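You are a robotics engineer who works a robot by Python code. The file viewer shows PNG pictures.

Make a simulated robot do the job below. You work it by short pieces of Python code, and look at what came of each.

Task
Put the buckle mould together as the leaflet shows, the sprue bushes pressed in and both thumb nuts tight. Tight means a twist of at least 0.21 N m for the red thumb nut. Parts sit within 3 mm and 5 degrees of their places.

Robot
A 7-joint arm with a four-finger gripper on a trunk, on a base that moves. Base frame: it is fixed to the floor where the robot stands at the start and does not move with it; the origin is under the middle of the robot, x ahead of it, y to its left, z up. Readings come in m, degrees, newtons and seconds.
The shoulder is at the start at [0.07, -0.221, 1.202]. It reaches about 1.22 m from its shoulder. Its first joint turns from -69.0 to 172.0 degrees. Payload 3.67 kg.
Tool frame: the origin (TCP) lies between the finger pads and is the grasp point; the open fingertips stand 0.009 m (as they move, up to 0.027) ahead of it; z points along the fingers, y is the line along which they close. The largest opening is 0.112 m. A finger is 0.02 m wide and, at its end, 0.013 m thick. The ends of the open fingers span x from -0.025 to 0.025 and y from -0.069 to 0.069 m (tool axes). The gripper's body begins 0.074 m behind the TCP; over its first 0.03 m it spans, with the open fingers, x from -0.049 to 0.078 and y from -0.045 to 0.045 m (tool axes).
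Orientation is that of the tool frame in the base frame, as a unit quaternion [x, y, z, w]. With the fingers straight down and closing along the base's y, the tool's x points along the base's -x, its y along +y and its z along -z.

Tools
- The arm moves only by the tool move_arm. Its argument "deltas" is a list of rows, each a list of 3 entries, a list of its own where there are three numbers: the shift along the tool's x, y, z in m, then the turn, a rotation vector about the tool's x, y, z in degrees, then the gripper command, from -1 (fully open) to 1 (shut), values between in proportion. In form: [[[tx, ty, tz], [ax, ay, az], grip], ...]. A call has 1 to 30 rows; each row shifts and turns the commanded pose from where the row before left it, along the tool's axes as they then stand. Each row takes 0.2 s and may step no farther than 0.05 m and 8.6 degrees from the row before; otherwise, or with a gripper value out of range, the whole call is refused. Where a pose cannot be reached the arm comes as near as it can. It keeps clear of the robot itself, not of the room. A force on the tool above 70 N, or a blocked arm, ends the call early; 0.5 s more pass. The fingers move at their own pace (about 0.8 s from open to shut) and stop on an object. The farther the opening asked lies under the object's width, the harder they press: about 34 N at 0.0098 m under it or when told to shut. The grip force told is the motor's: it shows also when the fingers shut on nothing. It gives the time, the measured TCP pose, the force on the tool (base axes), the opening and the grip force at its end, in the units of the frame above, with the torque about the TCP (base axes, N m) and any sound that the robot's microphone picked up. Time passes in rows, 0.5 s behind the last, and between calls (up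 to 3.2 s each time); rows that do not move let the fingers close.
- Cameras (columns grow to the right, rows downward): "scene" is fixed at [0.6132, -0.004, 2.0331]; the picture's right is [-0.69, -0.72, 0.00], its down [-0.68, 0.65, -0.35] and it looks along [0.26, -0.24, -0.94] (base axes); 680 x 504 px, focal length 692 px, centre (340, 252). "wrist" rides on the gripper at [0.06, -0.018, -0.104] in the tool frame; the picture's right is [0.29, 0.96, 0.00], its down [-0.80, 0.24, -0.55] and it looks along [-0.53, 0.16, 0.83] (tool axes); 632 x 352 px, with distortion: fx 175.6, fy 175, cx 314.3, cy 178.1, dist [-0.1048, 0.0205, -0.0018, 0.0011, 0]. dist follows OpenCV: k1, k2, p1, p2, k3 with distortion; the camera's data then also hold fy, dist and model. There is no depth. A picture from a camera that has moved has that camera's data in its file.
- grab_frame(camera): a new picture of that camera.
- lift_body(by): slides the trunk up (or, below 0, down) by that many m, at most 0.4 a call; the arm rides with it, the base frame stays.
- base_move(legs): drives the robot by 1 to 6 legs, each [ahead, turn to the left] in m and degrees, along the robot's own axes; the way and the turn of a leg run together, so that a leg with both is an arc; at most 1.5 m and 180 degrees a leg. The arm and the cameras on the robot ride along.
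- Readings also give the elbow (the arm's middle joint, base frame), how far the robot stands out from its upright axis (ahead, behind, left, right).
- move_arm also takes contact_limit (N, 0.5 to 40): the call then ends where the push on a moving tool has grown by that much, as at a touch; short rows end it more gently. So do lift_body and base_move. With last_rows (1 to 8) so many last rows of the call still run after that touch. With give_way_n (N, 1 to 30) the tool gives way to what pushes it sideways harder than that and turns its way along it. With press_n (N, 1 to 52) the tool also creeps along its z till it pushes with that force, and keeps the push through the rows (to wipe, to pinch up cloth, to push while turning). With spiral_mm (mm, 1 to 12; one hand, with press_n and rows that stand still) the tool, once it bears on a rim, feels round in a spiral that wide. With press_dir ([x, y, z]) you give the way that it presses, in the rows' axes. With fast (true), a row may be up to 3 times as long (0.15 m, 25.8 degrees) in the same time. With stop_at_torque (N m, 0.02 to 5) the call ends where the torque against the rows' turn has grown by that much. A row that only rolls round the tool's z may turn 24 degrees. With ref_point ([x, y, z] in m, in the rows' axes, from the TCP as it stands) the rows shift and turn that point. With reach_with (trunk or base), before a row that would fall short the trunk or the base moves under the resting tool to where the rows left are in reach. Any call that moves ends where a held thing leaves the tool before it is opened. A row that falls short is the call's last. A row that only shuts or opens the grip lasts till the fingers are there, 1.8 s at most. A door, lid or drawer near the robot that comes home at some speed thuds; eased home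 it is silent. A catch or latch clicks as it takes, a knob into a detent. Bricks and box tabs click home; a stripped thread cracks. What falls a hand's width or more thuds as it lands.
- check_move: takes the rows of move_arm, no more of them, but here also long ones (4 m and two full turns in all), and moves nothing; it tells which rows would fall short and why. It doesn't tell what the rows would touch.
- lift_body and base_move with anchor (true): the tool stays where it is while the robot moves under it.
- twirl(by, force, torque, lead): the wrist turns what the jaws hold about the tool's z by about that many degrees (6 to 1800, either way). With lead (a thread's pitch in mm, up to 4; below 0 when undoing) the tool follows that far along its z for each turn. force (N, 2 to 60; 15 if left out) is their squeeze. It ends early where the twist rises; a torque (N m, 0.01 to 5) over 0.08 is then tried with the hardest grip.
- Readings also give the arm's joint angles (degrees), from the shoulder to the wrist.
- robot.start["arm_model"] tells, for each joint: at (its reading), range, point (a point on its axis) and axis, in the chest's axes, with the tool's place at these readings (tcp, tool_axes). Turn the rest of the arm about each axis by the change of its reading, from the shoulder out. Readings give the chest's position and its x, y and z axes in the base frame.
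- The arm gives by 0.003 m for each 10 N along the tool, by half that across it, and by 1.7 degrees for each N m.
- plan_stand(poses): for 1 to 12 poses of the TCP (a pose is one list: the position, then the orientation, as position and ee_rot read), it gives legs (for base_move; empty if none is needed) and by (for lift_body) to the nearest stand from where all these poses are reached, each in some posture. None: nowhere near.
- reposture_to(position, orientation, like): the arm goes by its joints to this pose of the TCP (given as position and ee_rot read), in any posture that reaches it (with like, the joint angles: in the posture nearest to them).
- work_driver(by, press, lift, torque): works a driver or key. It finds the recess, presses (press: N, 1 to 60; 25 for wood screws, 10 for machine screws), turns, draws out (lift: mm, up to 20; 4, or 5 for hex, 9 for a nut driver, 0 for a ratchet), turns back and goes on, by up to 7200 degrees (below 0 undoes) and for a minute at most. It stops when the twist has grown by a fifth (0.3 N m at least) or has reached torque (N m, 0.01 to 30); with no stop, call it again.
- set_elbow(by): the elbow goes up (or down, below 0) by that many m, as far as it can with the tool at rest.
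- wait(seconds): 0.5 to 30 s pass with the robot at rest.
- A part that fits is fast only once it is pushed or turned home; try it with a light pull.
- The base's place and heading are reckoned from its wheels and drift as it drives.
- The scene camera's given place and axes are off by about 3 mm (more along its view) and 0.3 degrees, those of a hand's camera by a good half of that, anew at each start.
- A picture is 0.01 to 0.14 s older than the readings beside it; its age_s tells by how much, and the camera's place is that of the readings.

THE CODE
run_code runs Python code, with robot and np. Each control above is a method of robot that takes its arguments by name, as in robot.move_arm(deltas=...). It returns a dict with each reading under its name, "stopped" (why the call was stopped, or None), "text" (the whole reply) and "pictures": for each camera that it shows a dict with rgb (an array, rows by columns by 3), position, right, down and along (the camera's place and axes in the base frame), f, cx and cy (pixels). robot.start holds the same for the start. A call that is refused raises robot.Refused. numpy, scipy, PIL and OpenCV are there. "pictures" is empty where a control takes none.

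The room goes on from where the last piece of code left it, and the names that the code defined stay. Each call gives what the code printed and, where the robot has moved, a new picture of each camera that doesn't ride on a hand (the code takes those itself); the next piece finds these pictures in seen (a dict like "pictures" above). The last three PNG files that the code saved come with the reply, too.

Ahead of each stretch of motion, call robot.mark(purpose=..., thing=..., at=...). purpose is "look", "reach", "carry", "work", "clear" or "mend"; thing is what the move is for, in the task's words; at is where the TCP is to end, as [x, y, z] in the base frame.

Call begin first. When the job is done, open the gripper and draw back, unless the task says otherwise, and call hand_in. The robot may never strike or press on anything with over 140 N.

Request:
begin()

```text
The code runs in /workdir/runs/start0.
time_s: 0.0
position: [0.4607, 0.1757, 1.1219]
ee_rot: [-0.001, 1.0, 0.0, 0.0]
force: [-0.6, -0.4, 0.1]
ft_torque: [0.01, 0.01, 0.03]
gripper_width: 0.1118
finger_force: 0.0
joint angles: [137.4, 6.4, 66.2, 118.5, 130.0, 58.4, -90.0]
elbow: [0.4315, -0.2485, 1.5747]
trunk travel left (down, up): [-0.65, 0.19]
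robot x, y, heading: [0.0022, 0.0044, 0.3]
stands out: [0.538, 0.28, 0.3, 0.338]
chest position: [-0.0002, 0.0, 1.2021]
chest axes: [[1.0, 0.0, -0.0002], [0.0, 1.0, 0.0002], [0.0002, -0.0002, 1.0]]
at 0 s; pictures: scene
```

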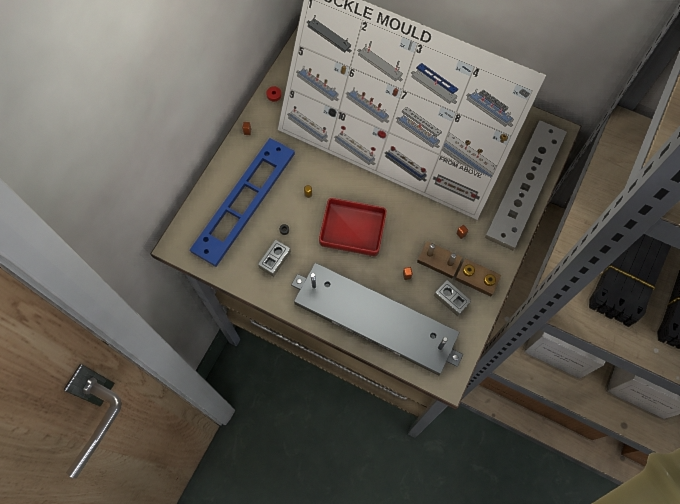

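```python
import numpy as np, cv2, json
from PIL import Image
print(robot.start.keys())
print({k:v for k,v in robot.start.items() if k not in ('pictures','text')})
p=robot.start['pictures']['scene']
print({k:v for k,v in p.items() if k!='rgb'})
rgb=p['rgb']
Image.fromarray(rgb).crop((260,0,560,230)).resize((1500,1150),Image.LANCZOS).save('leaf.png')
Image.fromarray(rgb).crop((150,70,590,410)).resize((1540,1190),Image.LANCZOS).save('tab.png')
w=robot.grab_frame(camera='wrist')
print(w.keys())
pw=w['pictures']['wrist']
print({k:v for k,v in pw.items() if k!='rgb'})
Image.fromarray(pw['rgb']).resize((1264,704),Image.LANCZOS).save('w.png')
```

```text
dict_keys(['stopped', 'text', 'time_s', 'position', 'ee_rot', 'force', 'ft_torque', 'gripper_width', 'finger_force', 'joint angles', 'elbow', 'trunk travel left (down, up)', 'robot x, y, heading', 'stands out', 'chest position', 'chest axes', 'pictures', 'arm_model'])
{'stopped': None, 'time_s': 0.0, 'position': [0.4607, 0.1757, 1.1219], 'ee_rot': [-0.001, 1.0, 0.0, 0.0], 'force': [-0.6, -0.4, 0.1], 'ft_torque': [0.01, 0.01, 0.03], 'gripper_width': 0.1118, 'finger_force': 0.0, 'joint angles': [137.4, 6.4, 66.2, 118.5, 130.0, 58.4, -90.0], 'elbow': [0.4315, -0.2485, 1.5747], 'trunk travel left (down, up)': [-0.65, 0.19], 'robot x, y, heading': [0.0022, 0.0044, 0.3], 'stands out': [0.538, 0.28, 0.3, 0.338], 'chest position': [-0.0002, 0.0, 1.2021], 'chest axes': [[1.0, 0.0, -0.0002], [0.0, 1.0, 0.0002], [0.0002, -0.0002, 1.0]], 'arm_model': {'at': [137.38, 6.36, 66.21, 118.52, 130.02, 58.41, -90.0], 'range': [[-66.0, 170.0], [-23.0, 147.0], [-147.0, 147.0], [2.0, 144.0], [-164.0, 164.0], [-115.0, 115.0], [-172.0, 172.0]], 'point': [[0.0698, -0.136, 0.0001], [0.0698, -0.2213, 0.0001], [0.1748, -0.2386, 0.1142], [0.4331, -0.2456,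 0.3732], [0.461, -0.1024, 0.3128], [0.461, 0.1756, 0.1418], [0.461, 0.1756, 0.0868]], 'axis': [[0.0, -1.0, 0.0002], [0.7359, -0.0001, -0.6771], [0.6729, -0.1106, 0.7314], [-0.6432, 0.4009, 0.6524], [-0.0003, 0.8518, -0.5238], [-1.0, -0.0003, 0.0], [0.0, 0.0, -1.0]], 'slides': [False, False, False, False, False, False, False], 'tcp': [0.461, 0.1757, -0.0797], 'tool_axes': [[-1.0, -0.0003, 0.0], [-0.0003, 1.0, 0.0], [0.0, 0.0, -1.0]]}}
{'position': array([ 0.6132, -0.004 ,  2.0331]), 'right': array([-0.6909, -0.7229,  0.    ]), 'down': array([-0.6761,  0.6462, -0.3541]), 'along': array([ 0.256 , -0.2447, -0.9352]), 'f': 692.4, 'cx': 340.0, 'cy': 252.0, 'age_s': 0.027}
dict_keys(['stopped', 'text', 'taken', 'pictures'])
{'position': array([0.4014, 0.159 , 1.2268]), 'right': array([-0.2869,  0.958 ,  0.0019]), 'down': array([0.7975, 0.2377, 0.5545]), 'along': array([ 0.5307,  0.1606, -0.8322]), 'f': 175.6, 'cx': 314.3, 'cy': 178.1, 'fy': 175.0, 'dist': array([-0.1048,  0.0205, -0.0018,  0.0011,  0.    ]), 'model': 'radial', 'age_s': 0.044}
at 0 s; pictures: leaf.png, tab.png, w.png
```

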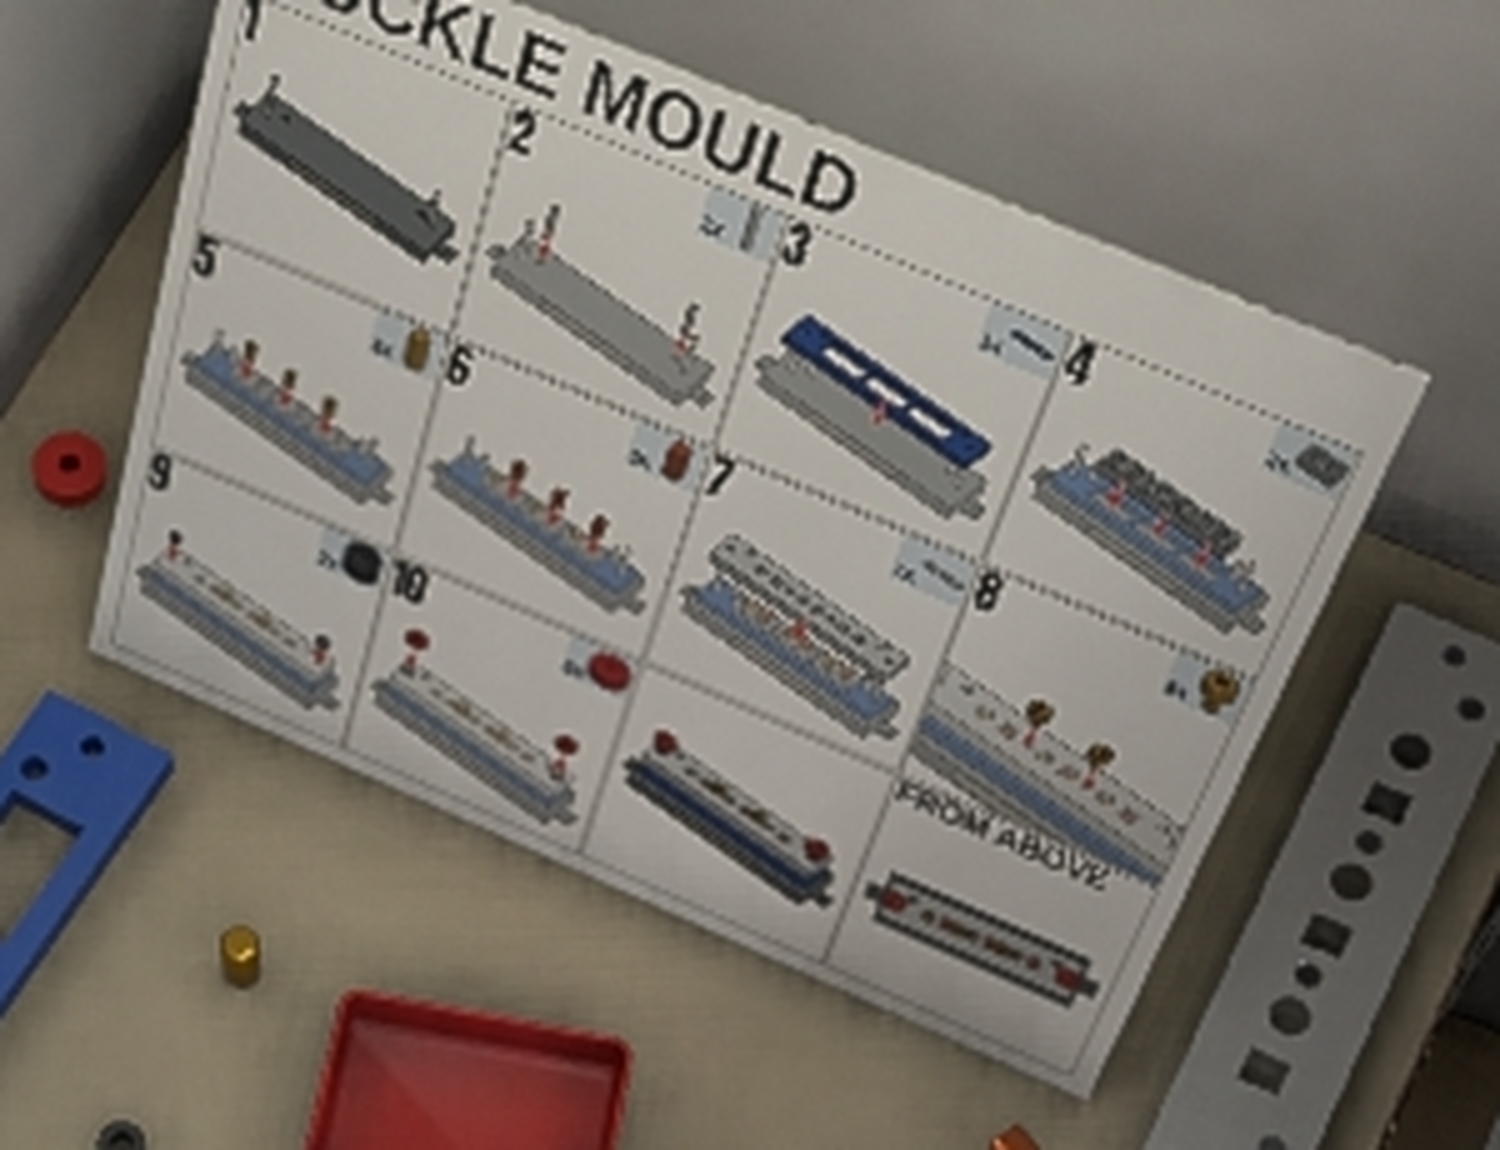

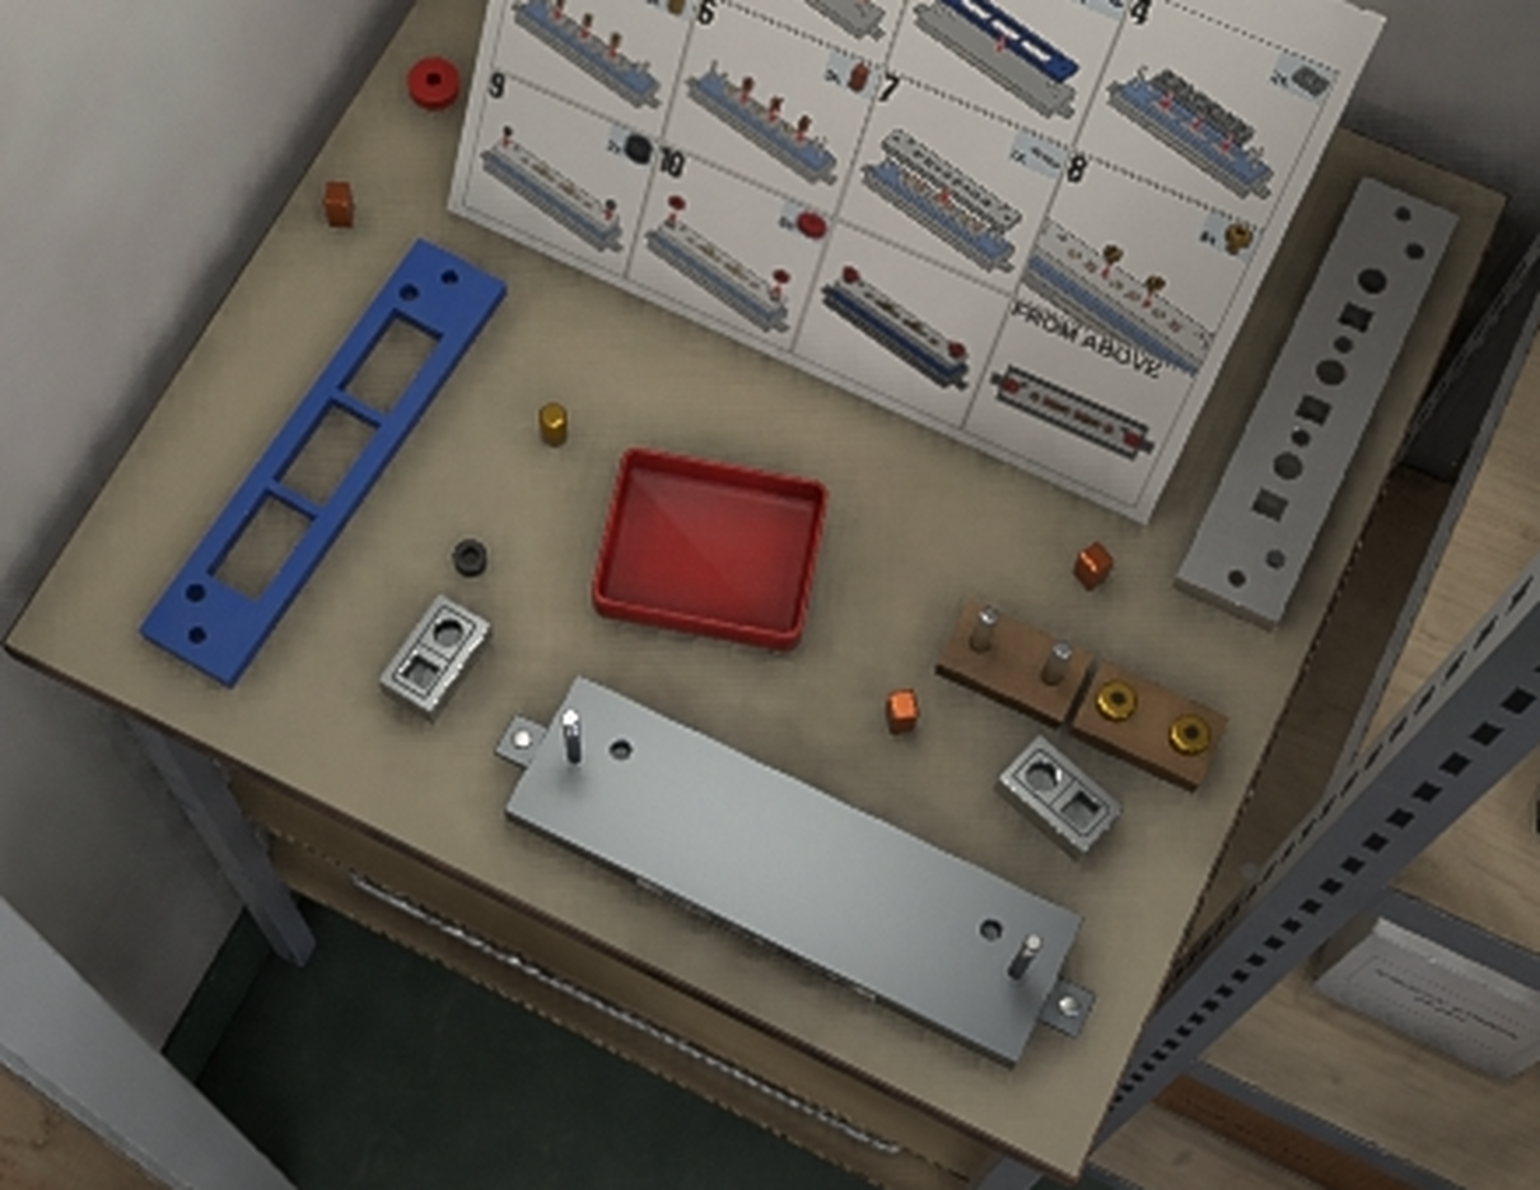

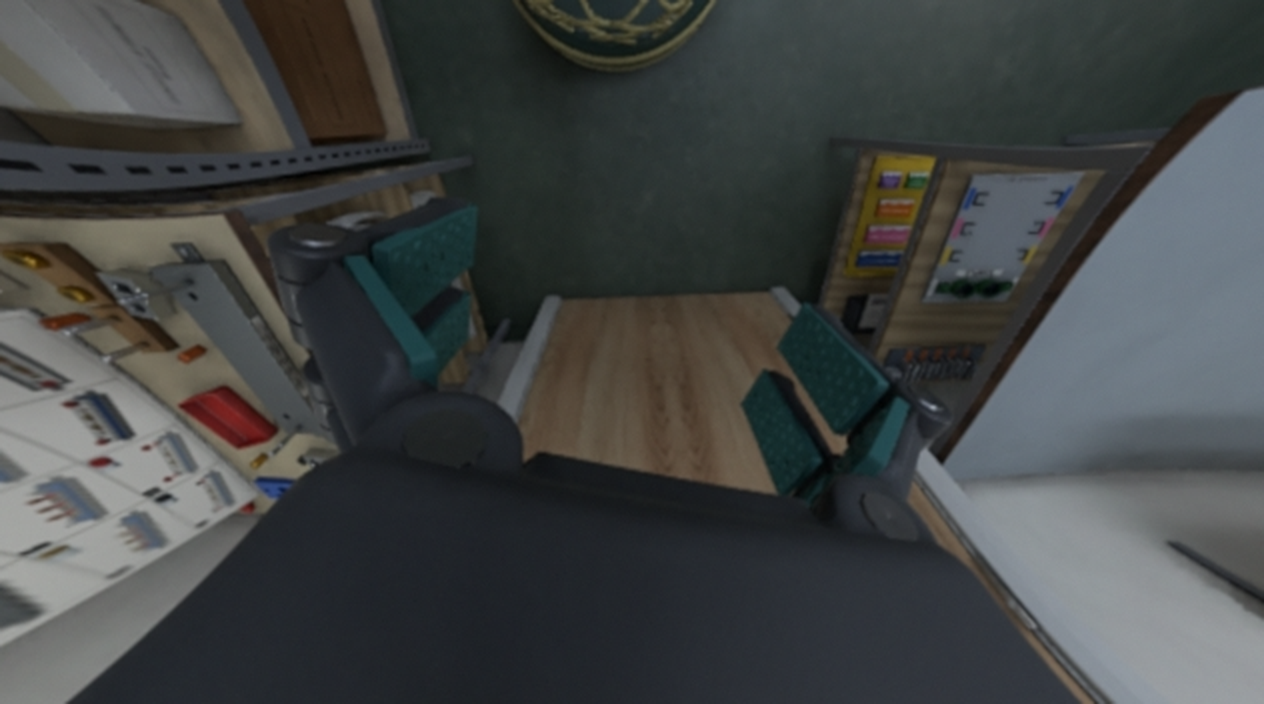

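```python
from scipy.spatial.transform import Rotation as Rot
def grab(cam,n=1):
    ims=[]
    for i in range(n):
        p=robot.grab_frame(camera=cam)['pictures'][cam]; ims.append(p['rgb'].astype(np.float32))
    p=dict(p); p['rgb']=np.clip(np.mean(ims,0)+.5,0,255).astype(np.uint8); p['flt']=np.mean(ims,0)
    p['sd']=float(np.std(ims,0).mean())
    return p
def camR(p):
    R=np.array([p['right'],p['down'],p['along']],float).T
    U,S,Vt=np.linalg.svd(R); return U@Vt
def KD(p):
    K=np.array([[p['f'],0,p['cx']],[0,p.get('fy',p['f']),p['cy']],[0,0,1.]])
    return K,np.array(p.get('dist',np.zeros(5)),float)
def ray(p,u,v):
    K,D=KD(p)
    x=cv2.undistortPointsIter(np.array([[[u,v]]],float),K,D,None,None,(3,100,1e-9))[0,0]
    d=camR(p)@np.array([x[0],x[1],1.]); return d/np.linalg.norm(d)
def onz(p,u,v,z):
    d=ray(p,u,v); o=np.array(p['position'],float); return o+d*(z-o[2])/d[2]
def proj(p,P):
    P=np.atleast_2d(np.array(P,float)); K,D=KD(p)
    X=(P-np.array(p['position']))@camR(p)
    x=X[:,0]/X[:,2]; y=X[:,1]/X[:,2]; r2=x*x+y*y
    k=1+D[0]*r2+D[1]*r2*r2+D[4]*r2**3
    xd=x*k+2*D[2]*x*y+D[3]*(r2+2*x*x); yd=y*k+D[2]*(r2+2*y*y)+2*D[3]*x*y
    return np.stack([K[0,0]*xd+K[0,2],K[1,1]*yd+K[1,2]],1)
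def tri(obs):
    A=np.zeros((3,3));b=np.zeros(3)
    for p,u,v in obs:
        d=ray(p,u,v);M=np.eye(3)-np.outer(d,d);A+=M;b+=M@np.array(p['position'])
    X=np.linalg.solve(A,b)
    return X,[np.round(proj(p,X)[0]-[u,v],1) for p,u,v in obs]
def crop(p,box,s,name,grid=None,gain=1.0):
    im=p['rgb'] if isinstance(p,dict) else p
    x0,y0,x1,y1=box
    a=cv2.resize(np.clip(im[y0:y1,x0:x1].astype(float)*gain,0,255).astype(np.uint8),None,fx=s,fy=s,interpolation=cv2.INTER_CUBIC)
    if grid:
        for x in range((x0//grid+1)*grid,x1,grid):
            X=int((x-x0+.5)*s); cv2.line(a,(X,0),(X,10),(255,255,0),1); cv2.putText(a,str(x),(X-12,24),0,.45,(255,255,0),1)
        for y in range((y0//grid+1)*grid,y1,grid):
            Y=int((y-y0+.5)*s); cv2.line(a,(0,Y),(10,Y),(255,255,0),1); cv2.putText(a,str(y),(12,Y+4),0,.45,(255,255,0),1)
        for x in range((x0//grid+1)*grid,x1,grid):
            for y in range((y0//grid+1)*grid,y1,grid):
                cv2.circle(a,(int((x-x0+.5)*s),int((y-y0+.5)*s)),1,(255,255,0),-1)
    Image.fromarray(a).save(name)
S0=grab('scene',16); W0=grab('wrist',16)
print(S0['sd'],W0['sd'])
crop(S0,(270,0,550,225),6,'a.png')
crop(W0,(0,90,200,300),6,'b.png',10)
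crop(S0,(0,0,680,504),2,'c.png',50,1.3)
```

```text
0.7288881540298462 2.4854211807250977
at 0 s; pictures: a.png, b.png, c.png
```

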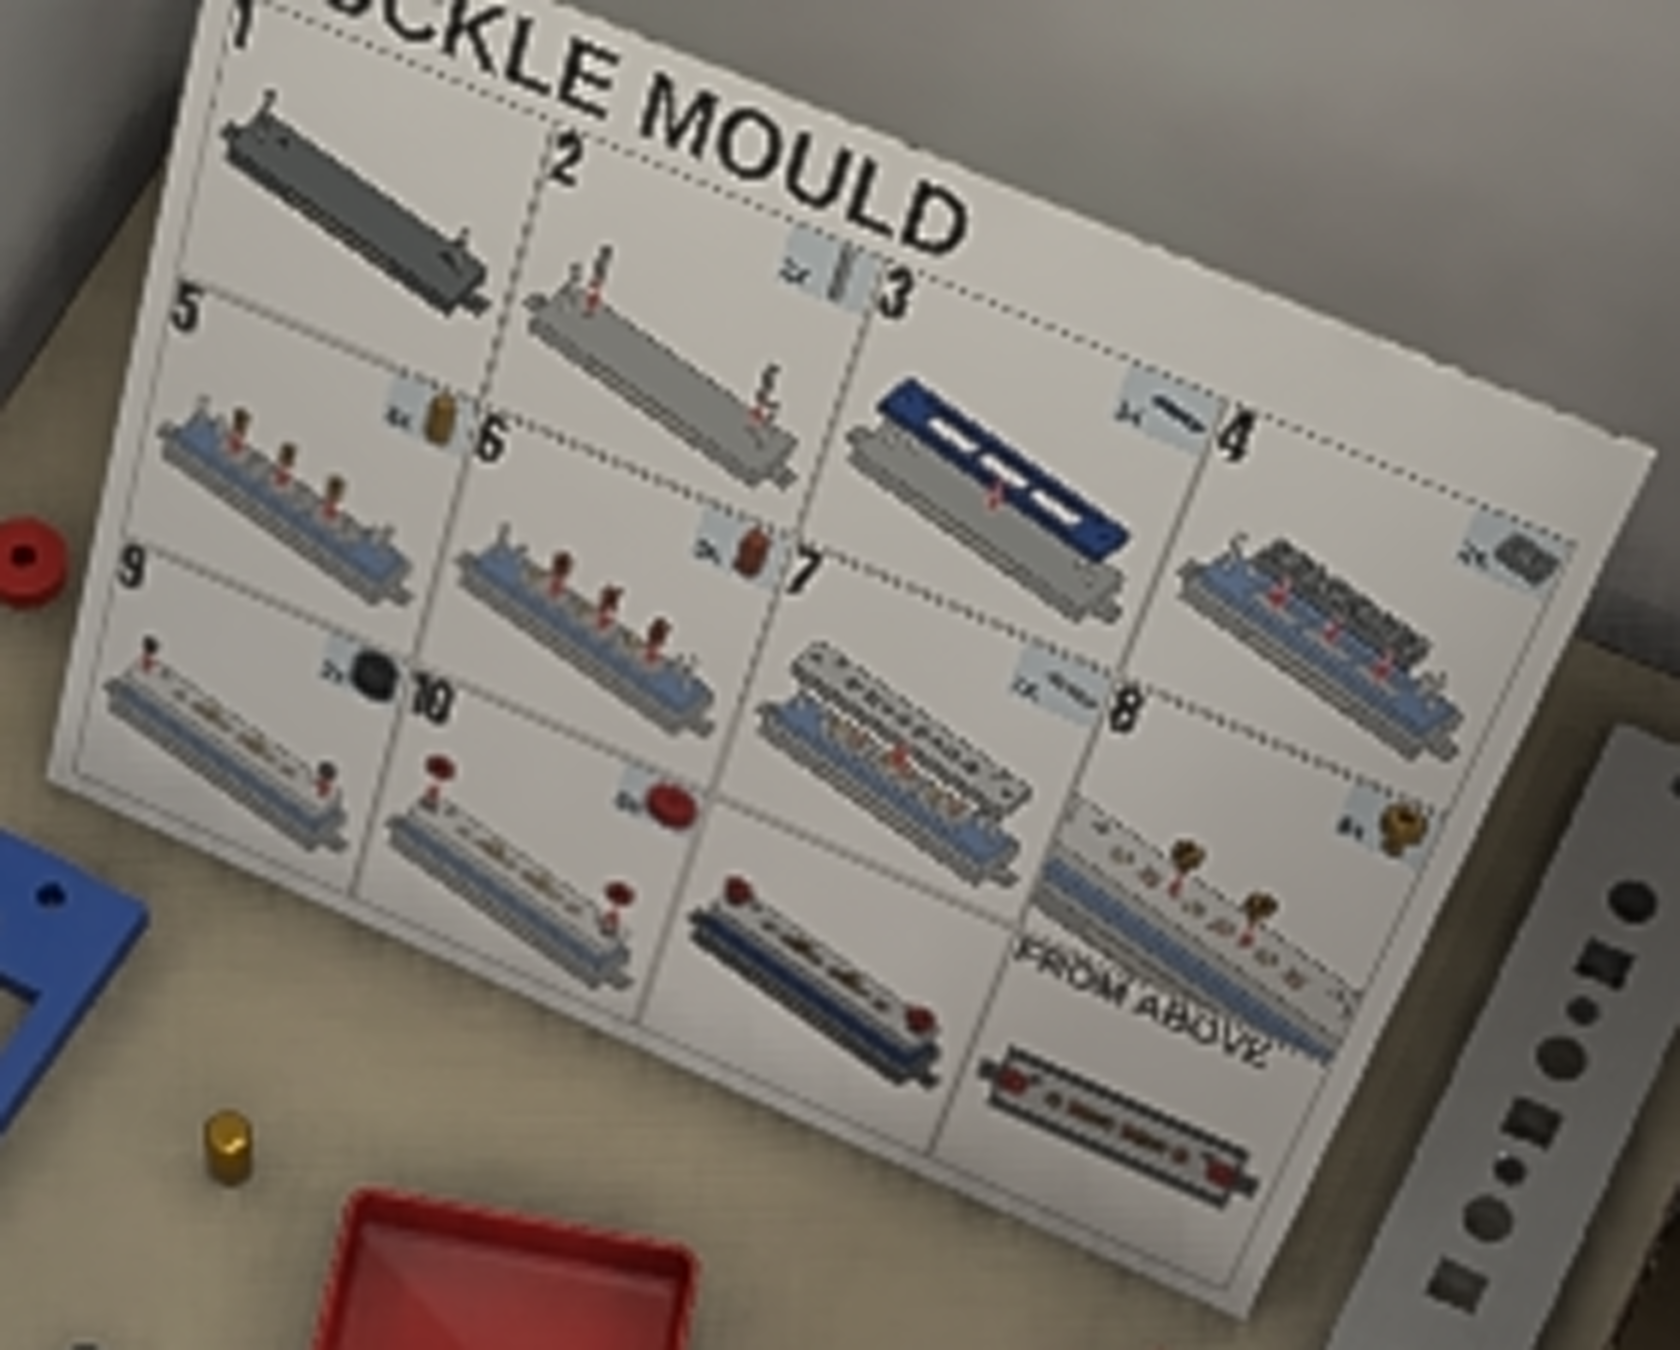

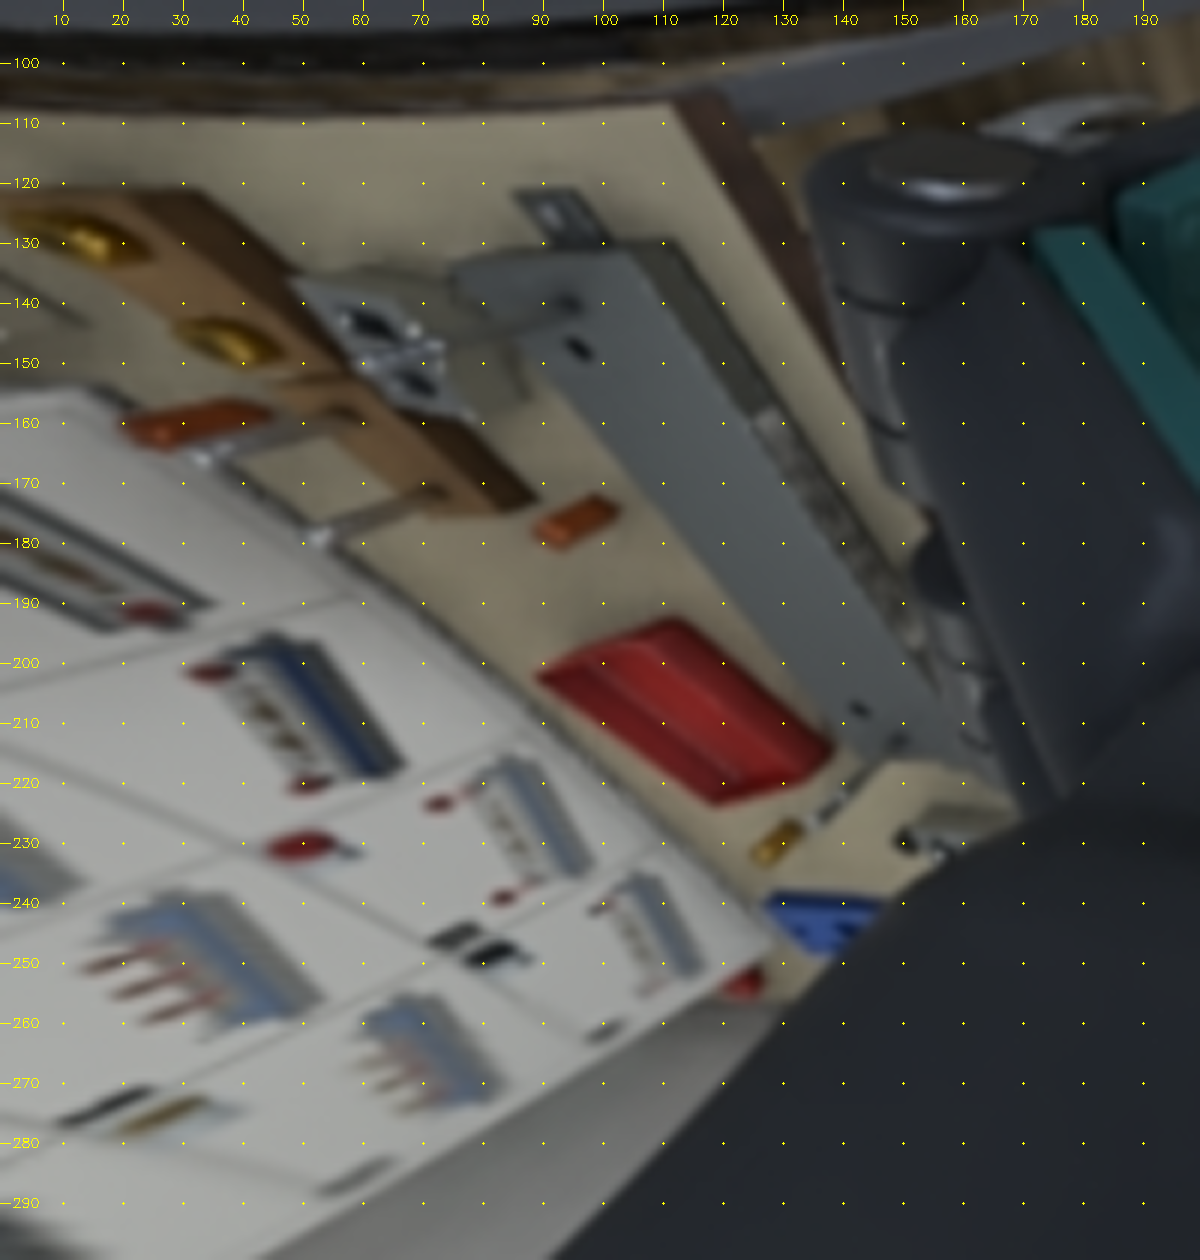

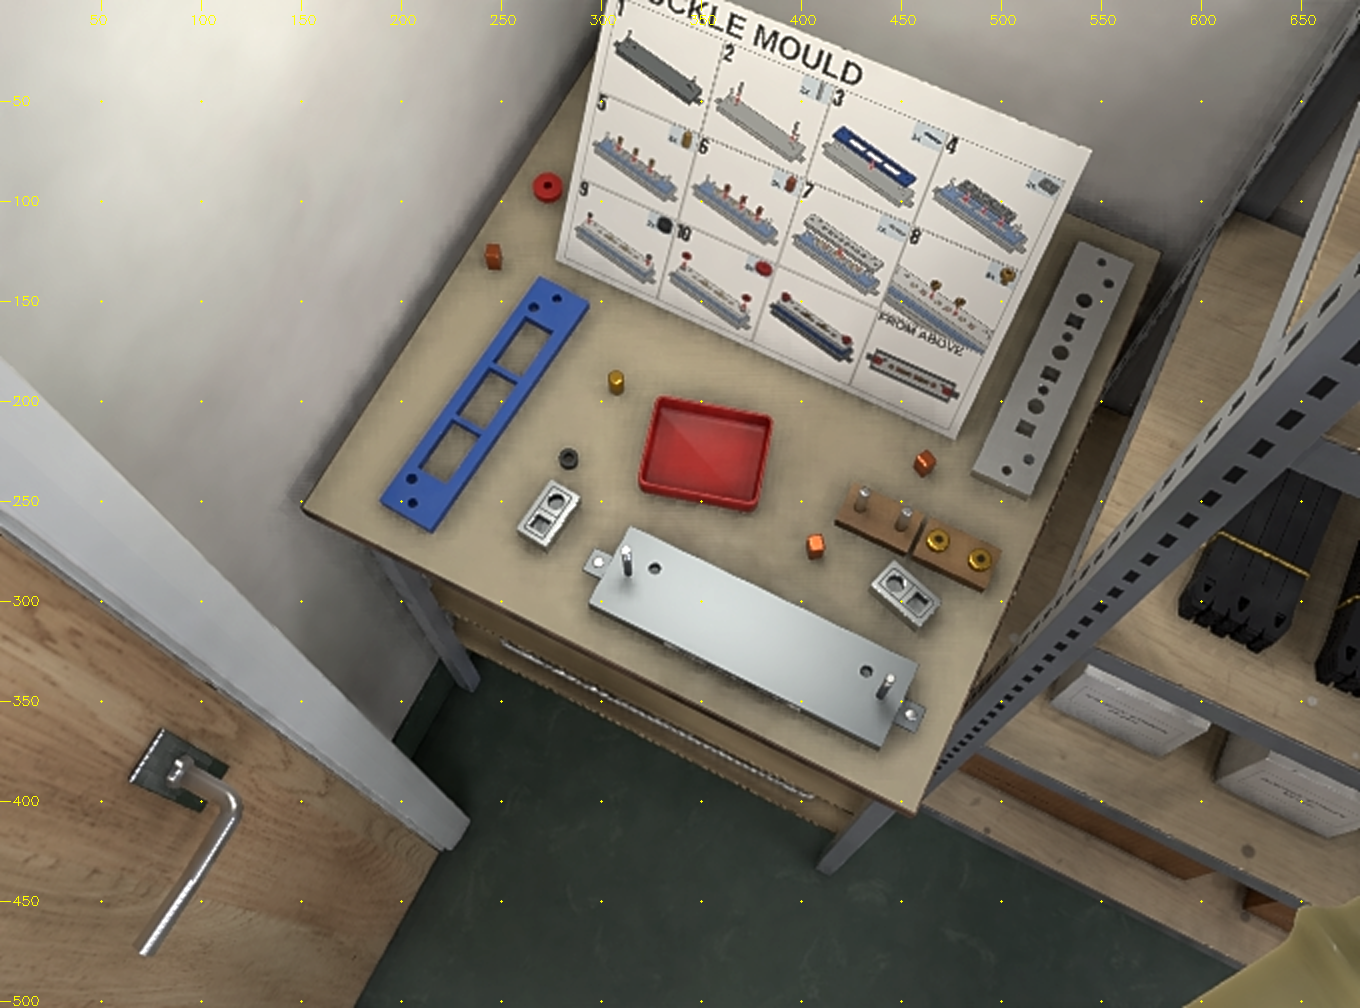

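```python
np.set_printoptions(precision=4,suppress=True)
crop(S0,(390,210,510,385),8,'a.png',10)
crop(S0,(180,120,350,320),7,'b.png',10)
for n,s,w in [('corner',(457.5,404),(111.5,107)),('holeR',(432.7,335.3),(96,147.7)),('holeL',(326.7,283.7),(143,207.6)),('bushR',(489,279),(15,129)),('bushL',(468,269.5),(38,146)),('sq',(407,271),(91.5,178)),('gold',(307.5,188),(127,231.5)),('pinL',(431.5,245),(52.5,179)),('pinR',(453,256),(33.5,165.5)),('nut',(273,92),(123,254))]:
    print(n,tri([(S0,*s),(W0,*w)]))
```

```text
corner (array([ 0.598 , -0.2721,  0.8391]), [array([2.6, 0.7]), array([1.7, 1.9])])
holeR (array([ 0.7074, -0.3223,  0.864 ]), [array([2.9, 0.5]), array([2.1, 1.7])])
holeL (array([ 0.9035, -0.2559,  0.8607]), [array([ 2.9, -0.2]), array([1.5, 1. ])])
bushR (array([ 0.7082, -0.4696,  0.8624]), [array([3.1, 0.8]), array([4.9, 2.5])])
bushL (array([ 0.7457, -0.4559,  0.8635]), [array([3.5, 0.7]), array([4.1, 2.2])])
sq (array([ 0.8189, -0.3747,  0.8665]), [array([3.6, 0.3]), array([2.5, 1.6])])
gold (array([ 1.065 , -0.3597,  0.8615]), [array([ 3.2, -0.2]), array([1.6, 0.9])])
pinL (array([ 0.818 , -0.4305,  0.8965]), [array([3.2, 0.4]), array([3.2, 1.6])])
pinR (array([ 0.7781, -0.4416,  0.8978]), [array([2.7, 0.4]), array([3.3, 1.5])])
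nut (array([ 1.2739, -0.4567,  0.8511]), [array([ 2.4, -0.3]), array([1.1, 0.6])])
at 0 s; pictures: a.png, b.png
```

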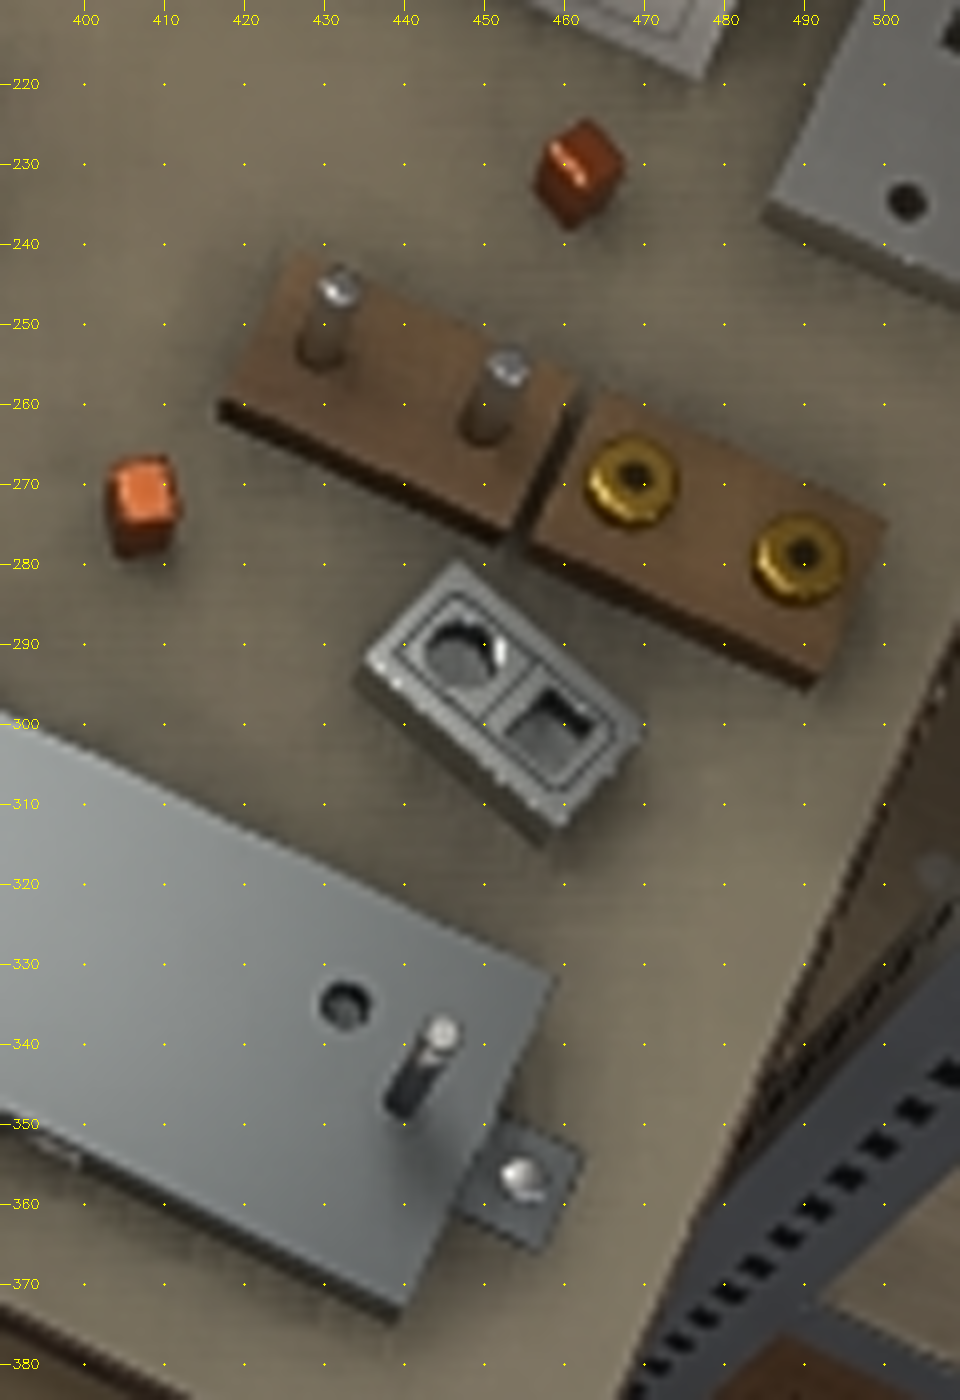

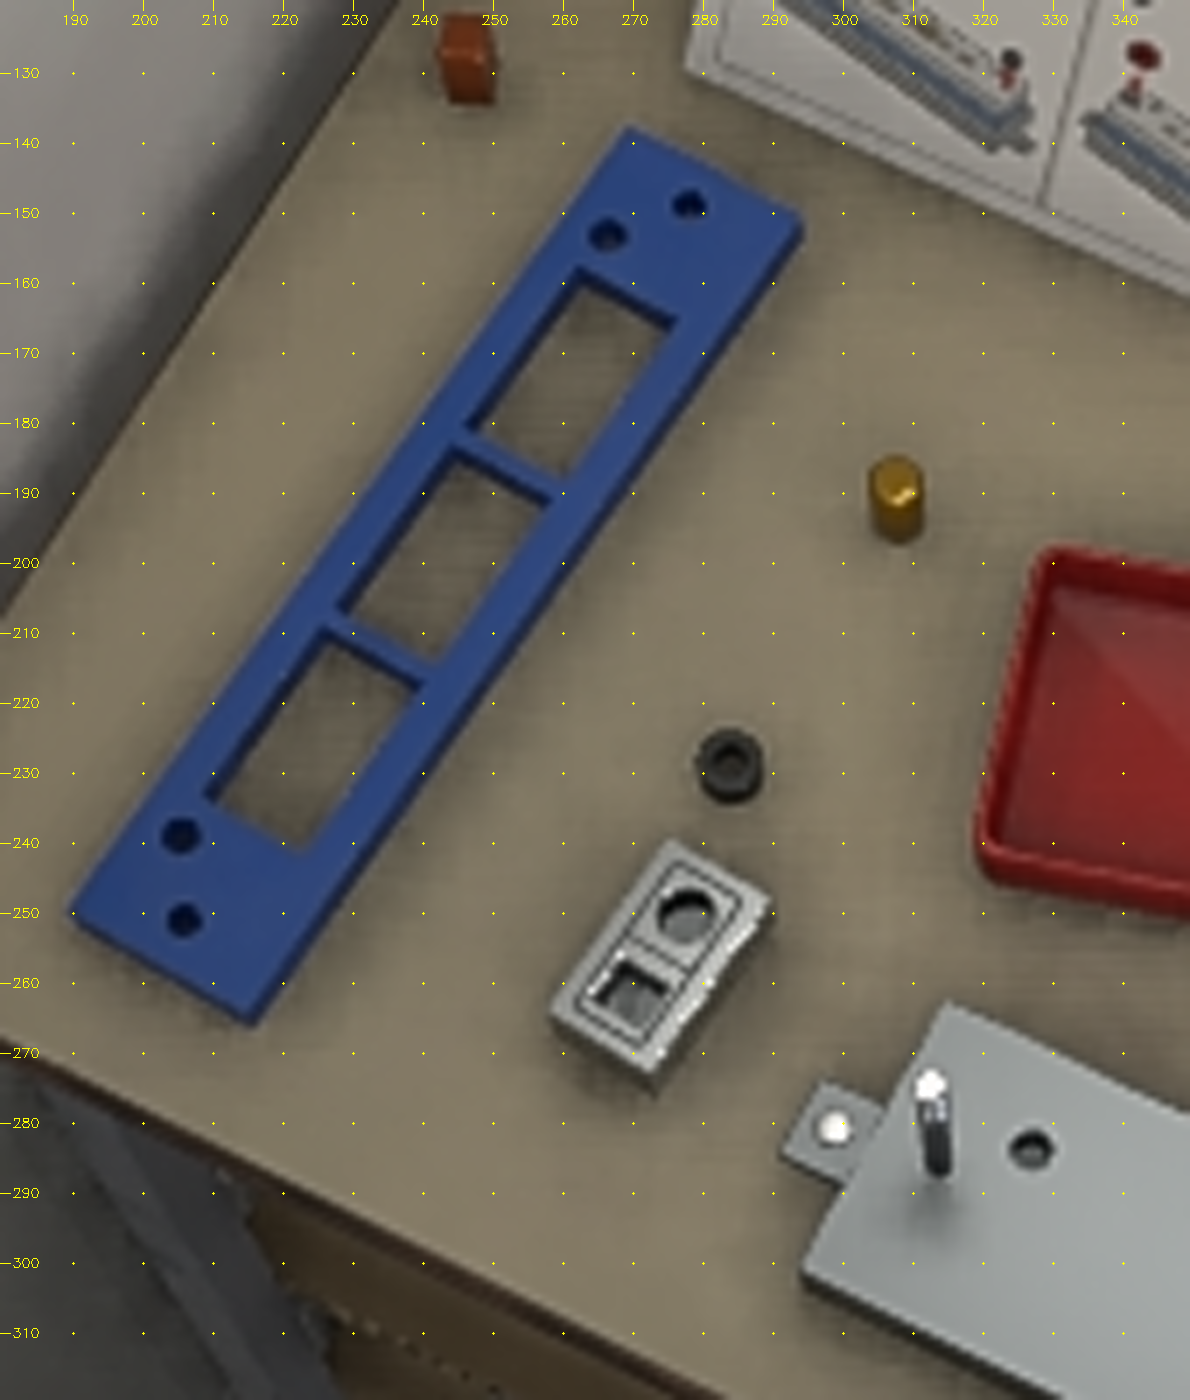

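```python
def ortho(p,z,o,ang,ur,vr,res,name=None,grid=None,gain=1.0,ret=False):
    # u to the right along angle ang; v up (90 deg ccw)
    eu=np.array([np.cos(np.radians(ang)),np.sin(np.radians(ang))]); ev=np.array([-eu[1],eu[0]])
    us=np.arange(ur[0],ur[1],res); vs=np.arange(vr[1],vr[0],-res)
    U,V=np.meshgrid(us,vs)
    P=np.stack([o[0]+U*eu[0]+V*ev[0],o[1]+U*eu[1]+V*ev[1],np.full_like(U,z)],-1).reshape(-1,3)
    X=(P-np.array(p['position']))@camR(p)
    uv=proj(p,P); bad=(X[:,2]<0.01)|(np.hypot(X[:,0],X[:,1])>2.7*X[:,2]); uv[bad]=-10
    uv=uv.reshape(U.shape+(2,)).astype(np.float32)
    src=p.get('flt',p['rgb']).astype(np.float32)
    a=np.clip(cv2.remap(src,uv[...,0],uv[...,1],cv2.INTER_CUBIC)*gain,0,255).astype(np.uint8)
    if ret: return a
    if grid:
        gu=np.arange(np.ceil(ur[0]/grid)*grid,ur[1],grid); gv=np.arange(np.ceil(vr[0]/grid)*grid,vr[1],grid)
        for u in gu:
            X=int(round((u-ur[0])/res)); cv2.putText(a,'%g'%round(u*1000),(X-12,14),0,.42,(255,255,0),1)
            for v in gv: cv2.circle(a,(X,int(round((vr[1]-v)/res))),1,(0,255,255),-1)
        for v in gv: cv2.putText(a,'%g'%round(v*1000),(2,int(round((vr[1]-v)/res))+4),0,.42,(255,255,0),1)
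    if name: Image.fromarray(a).save(name)
    return a
for n,uv in dict(fl=(151,253),fr=(457.5,404),br=(579,126),leafBL=(277.5,129.5),leafBR=(477.5,219)).items(): print(n,onz(S0,*uv,0.84))
for n,uv in dict(doorfr=(225,424),doorfr2=(234,410),door=(177,503),legL=(236,345),legR=(412,435),skirt=(197,370),skirt2=(220,335)).items(): print(n,onz(S0,*uv,0.0))
a=ortho(S0,0.0,(0,0),-90,(-1.5,1.2),(-0.8,2.0),0.0025,'a.png',0.2,1.5)
a=ortho(W0,0.0,(0,0),-90,(-1.8,1.2),(-0.8,2.0),0.0025,'b.png',0.2,1.5)
crop(W0,(0,0,632,352),2.6,'c.png',20,1.4)
```

```text
fl [ 1.1788 -0.0632  0.84  ]
fr [ 0.6018 -0.2696  0.84  ]
br [ 0.8057 -0.8423  0.84  ]
leafBL [ 1.2121 -0.4056  0.84  ]
leafBR [ 0.8094 -0.5484  0.84  ]
doorfr [1.0162 0.0674 0.    ]
doorfr2 [1.0284 0.0229 0.    ]
door [0.945  0.3014 0.    ]
legL [ 1.1696 -0.106   0.    ]
legR [ 0.624  -0.2986 -0.    ]
skirt [1.1921 0.0261 0.    ]
skirt2 [ 1.226  -0.0912  0.    ]
at 0 s; pictures: a.png, b.png, c.png
```

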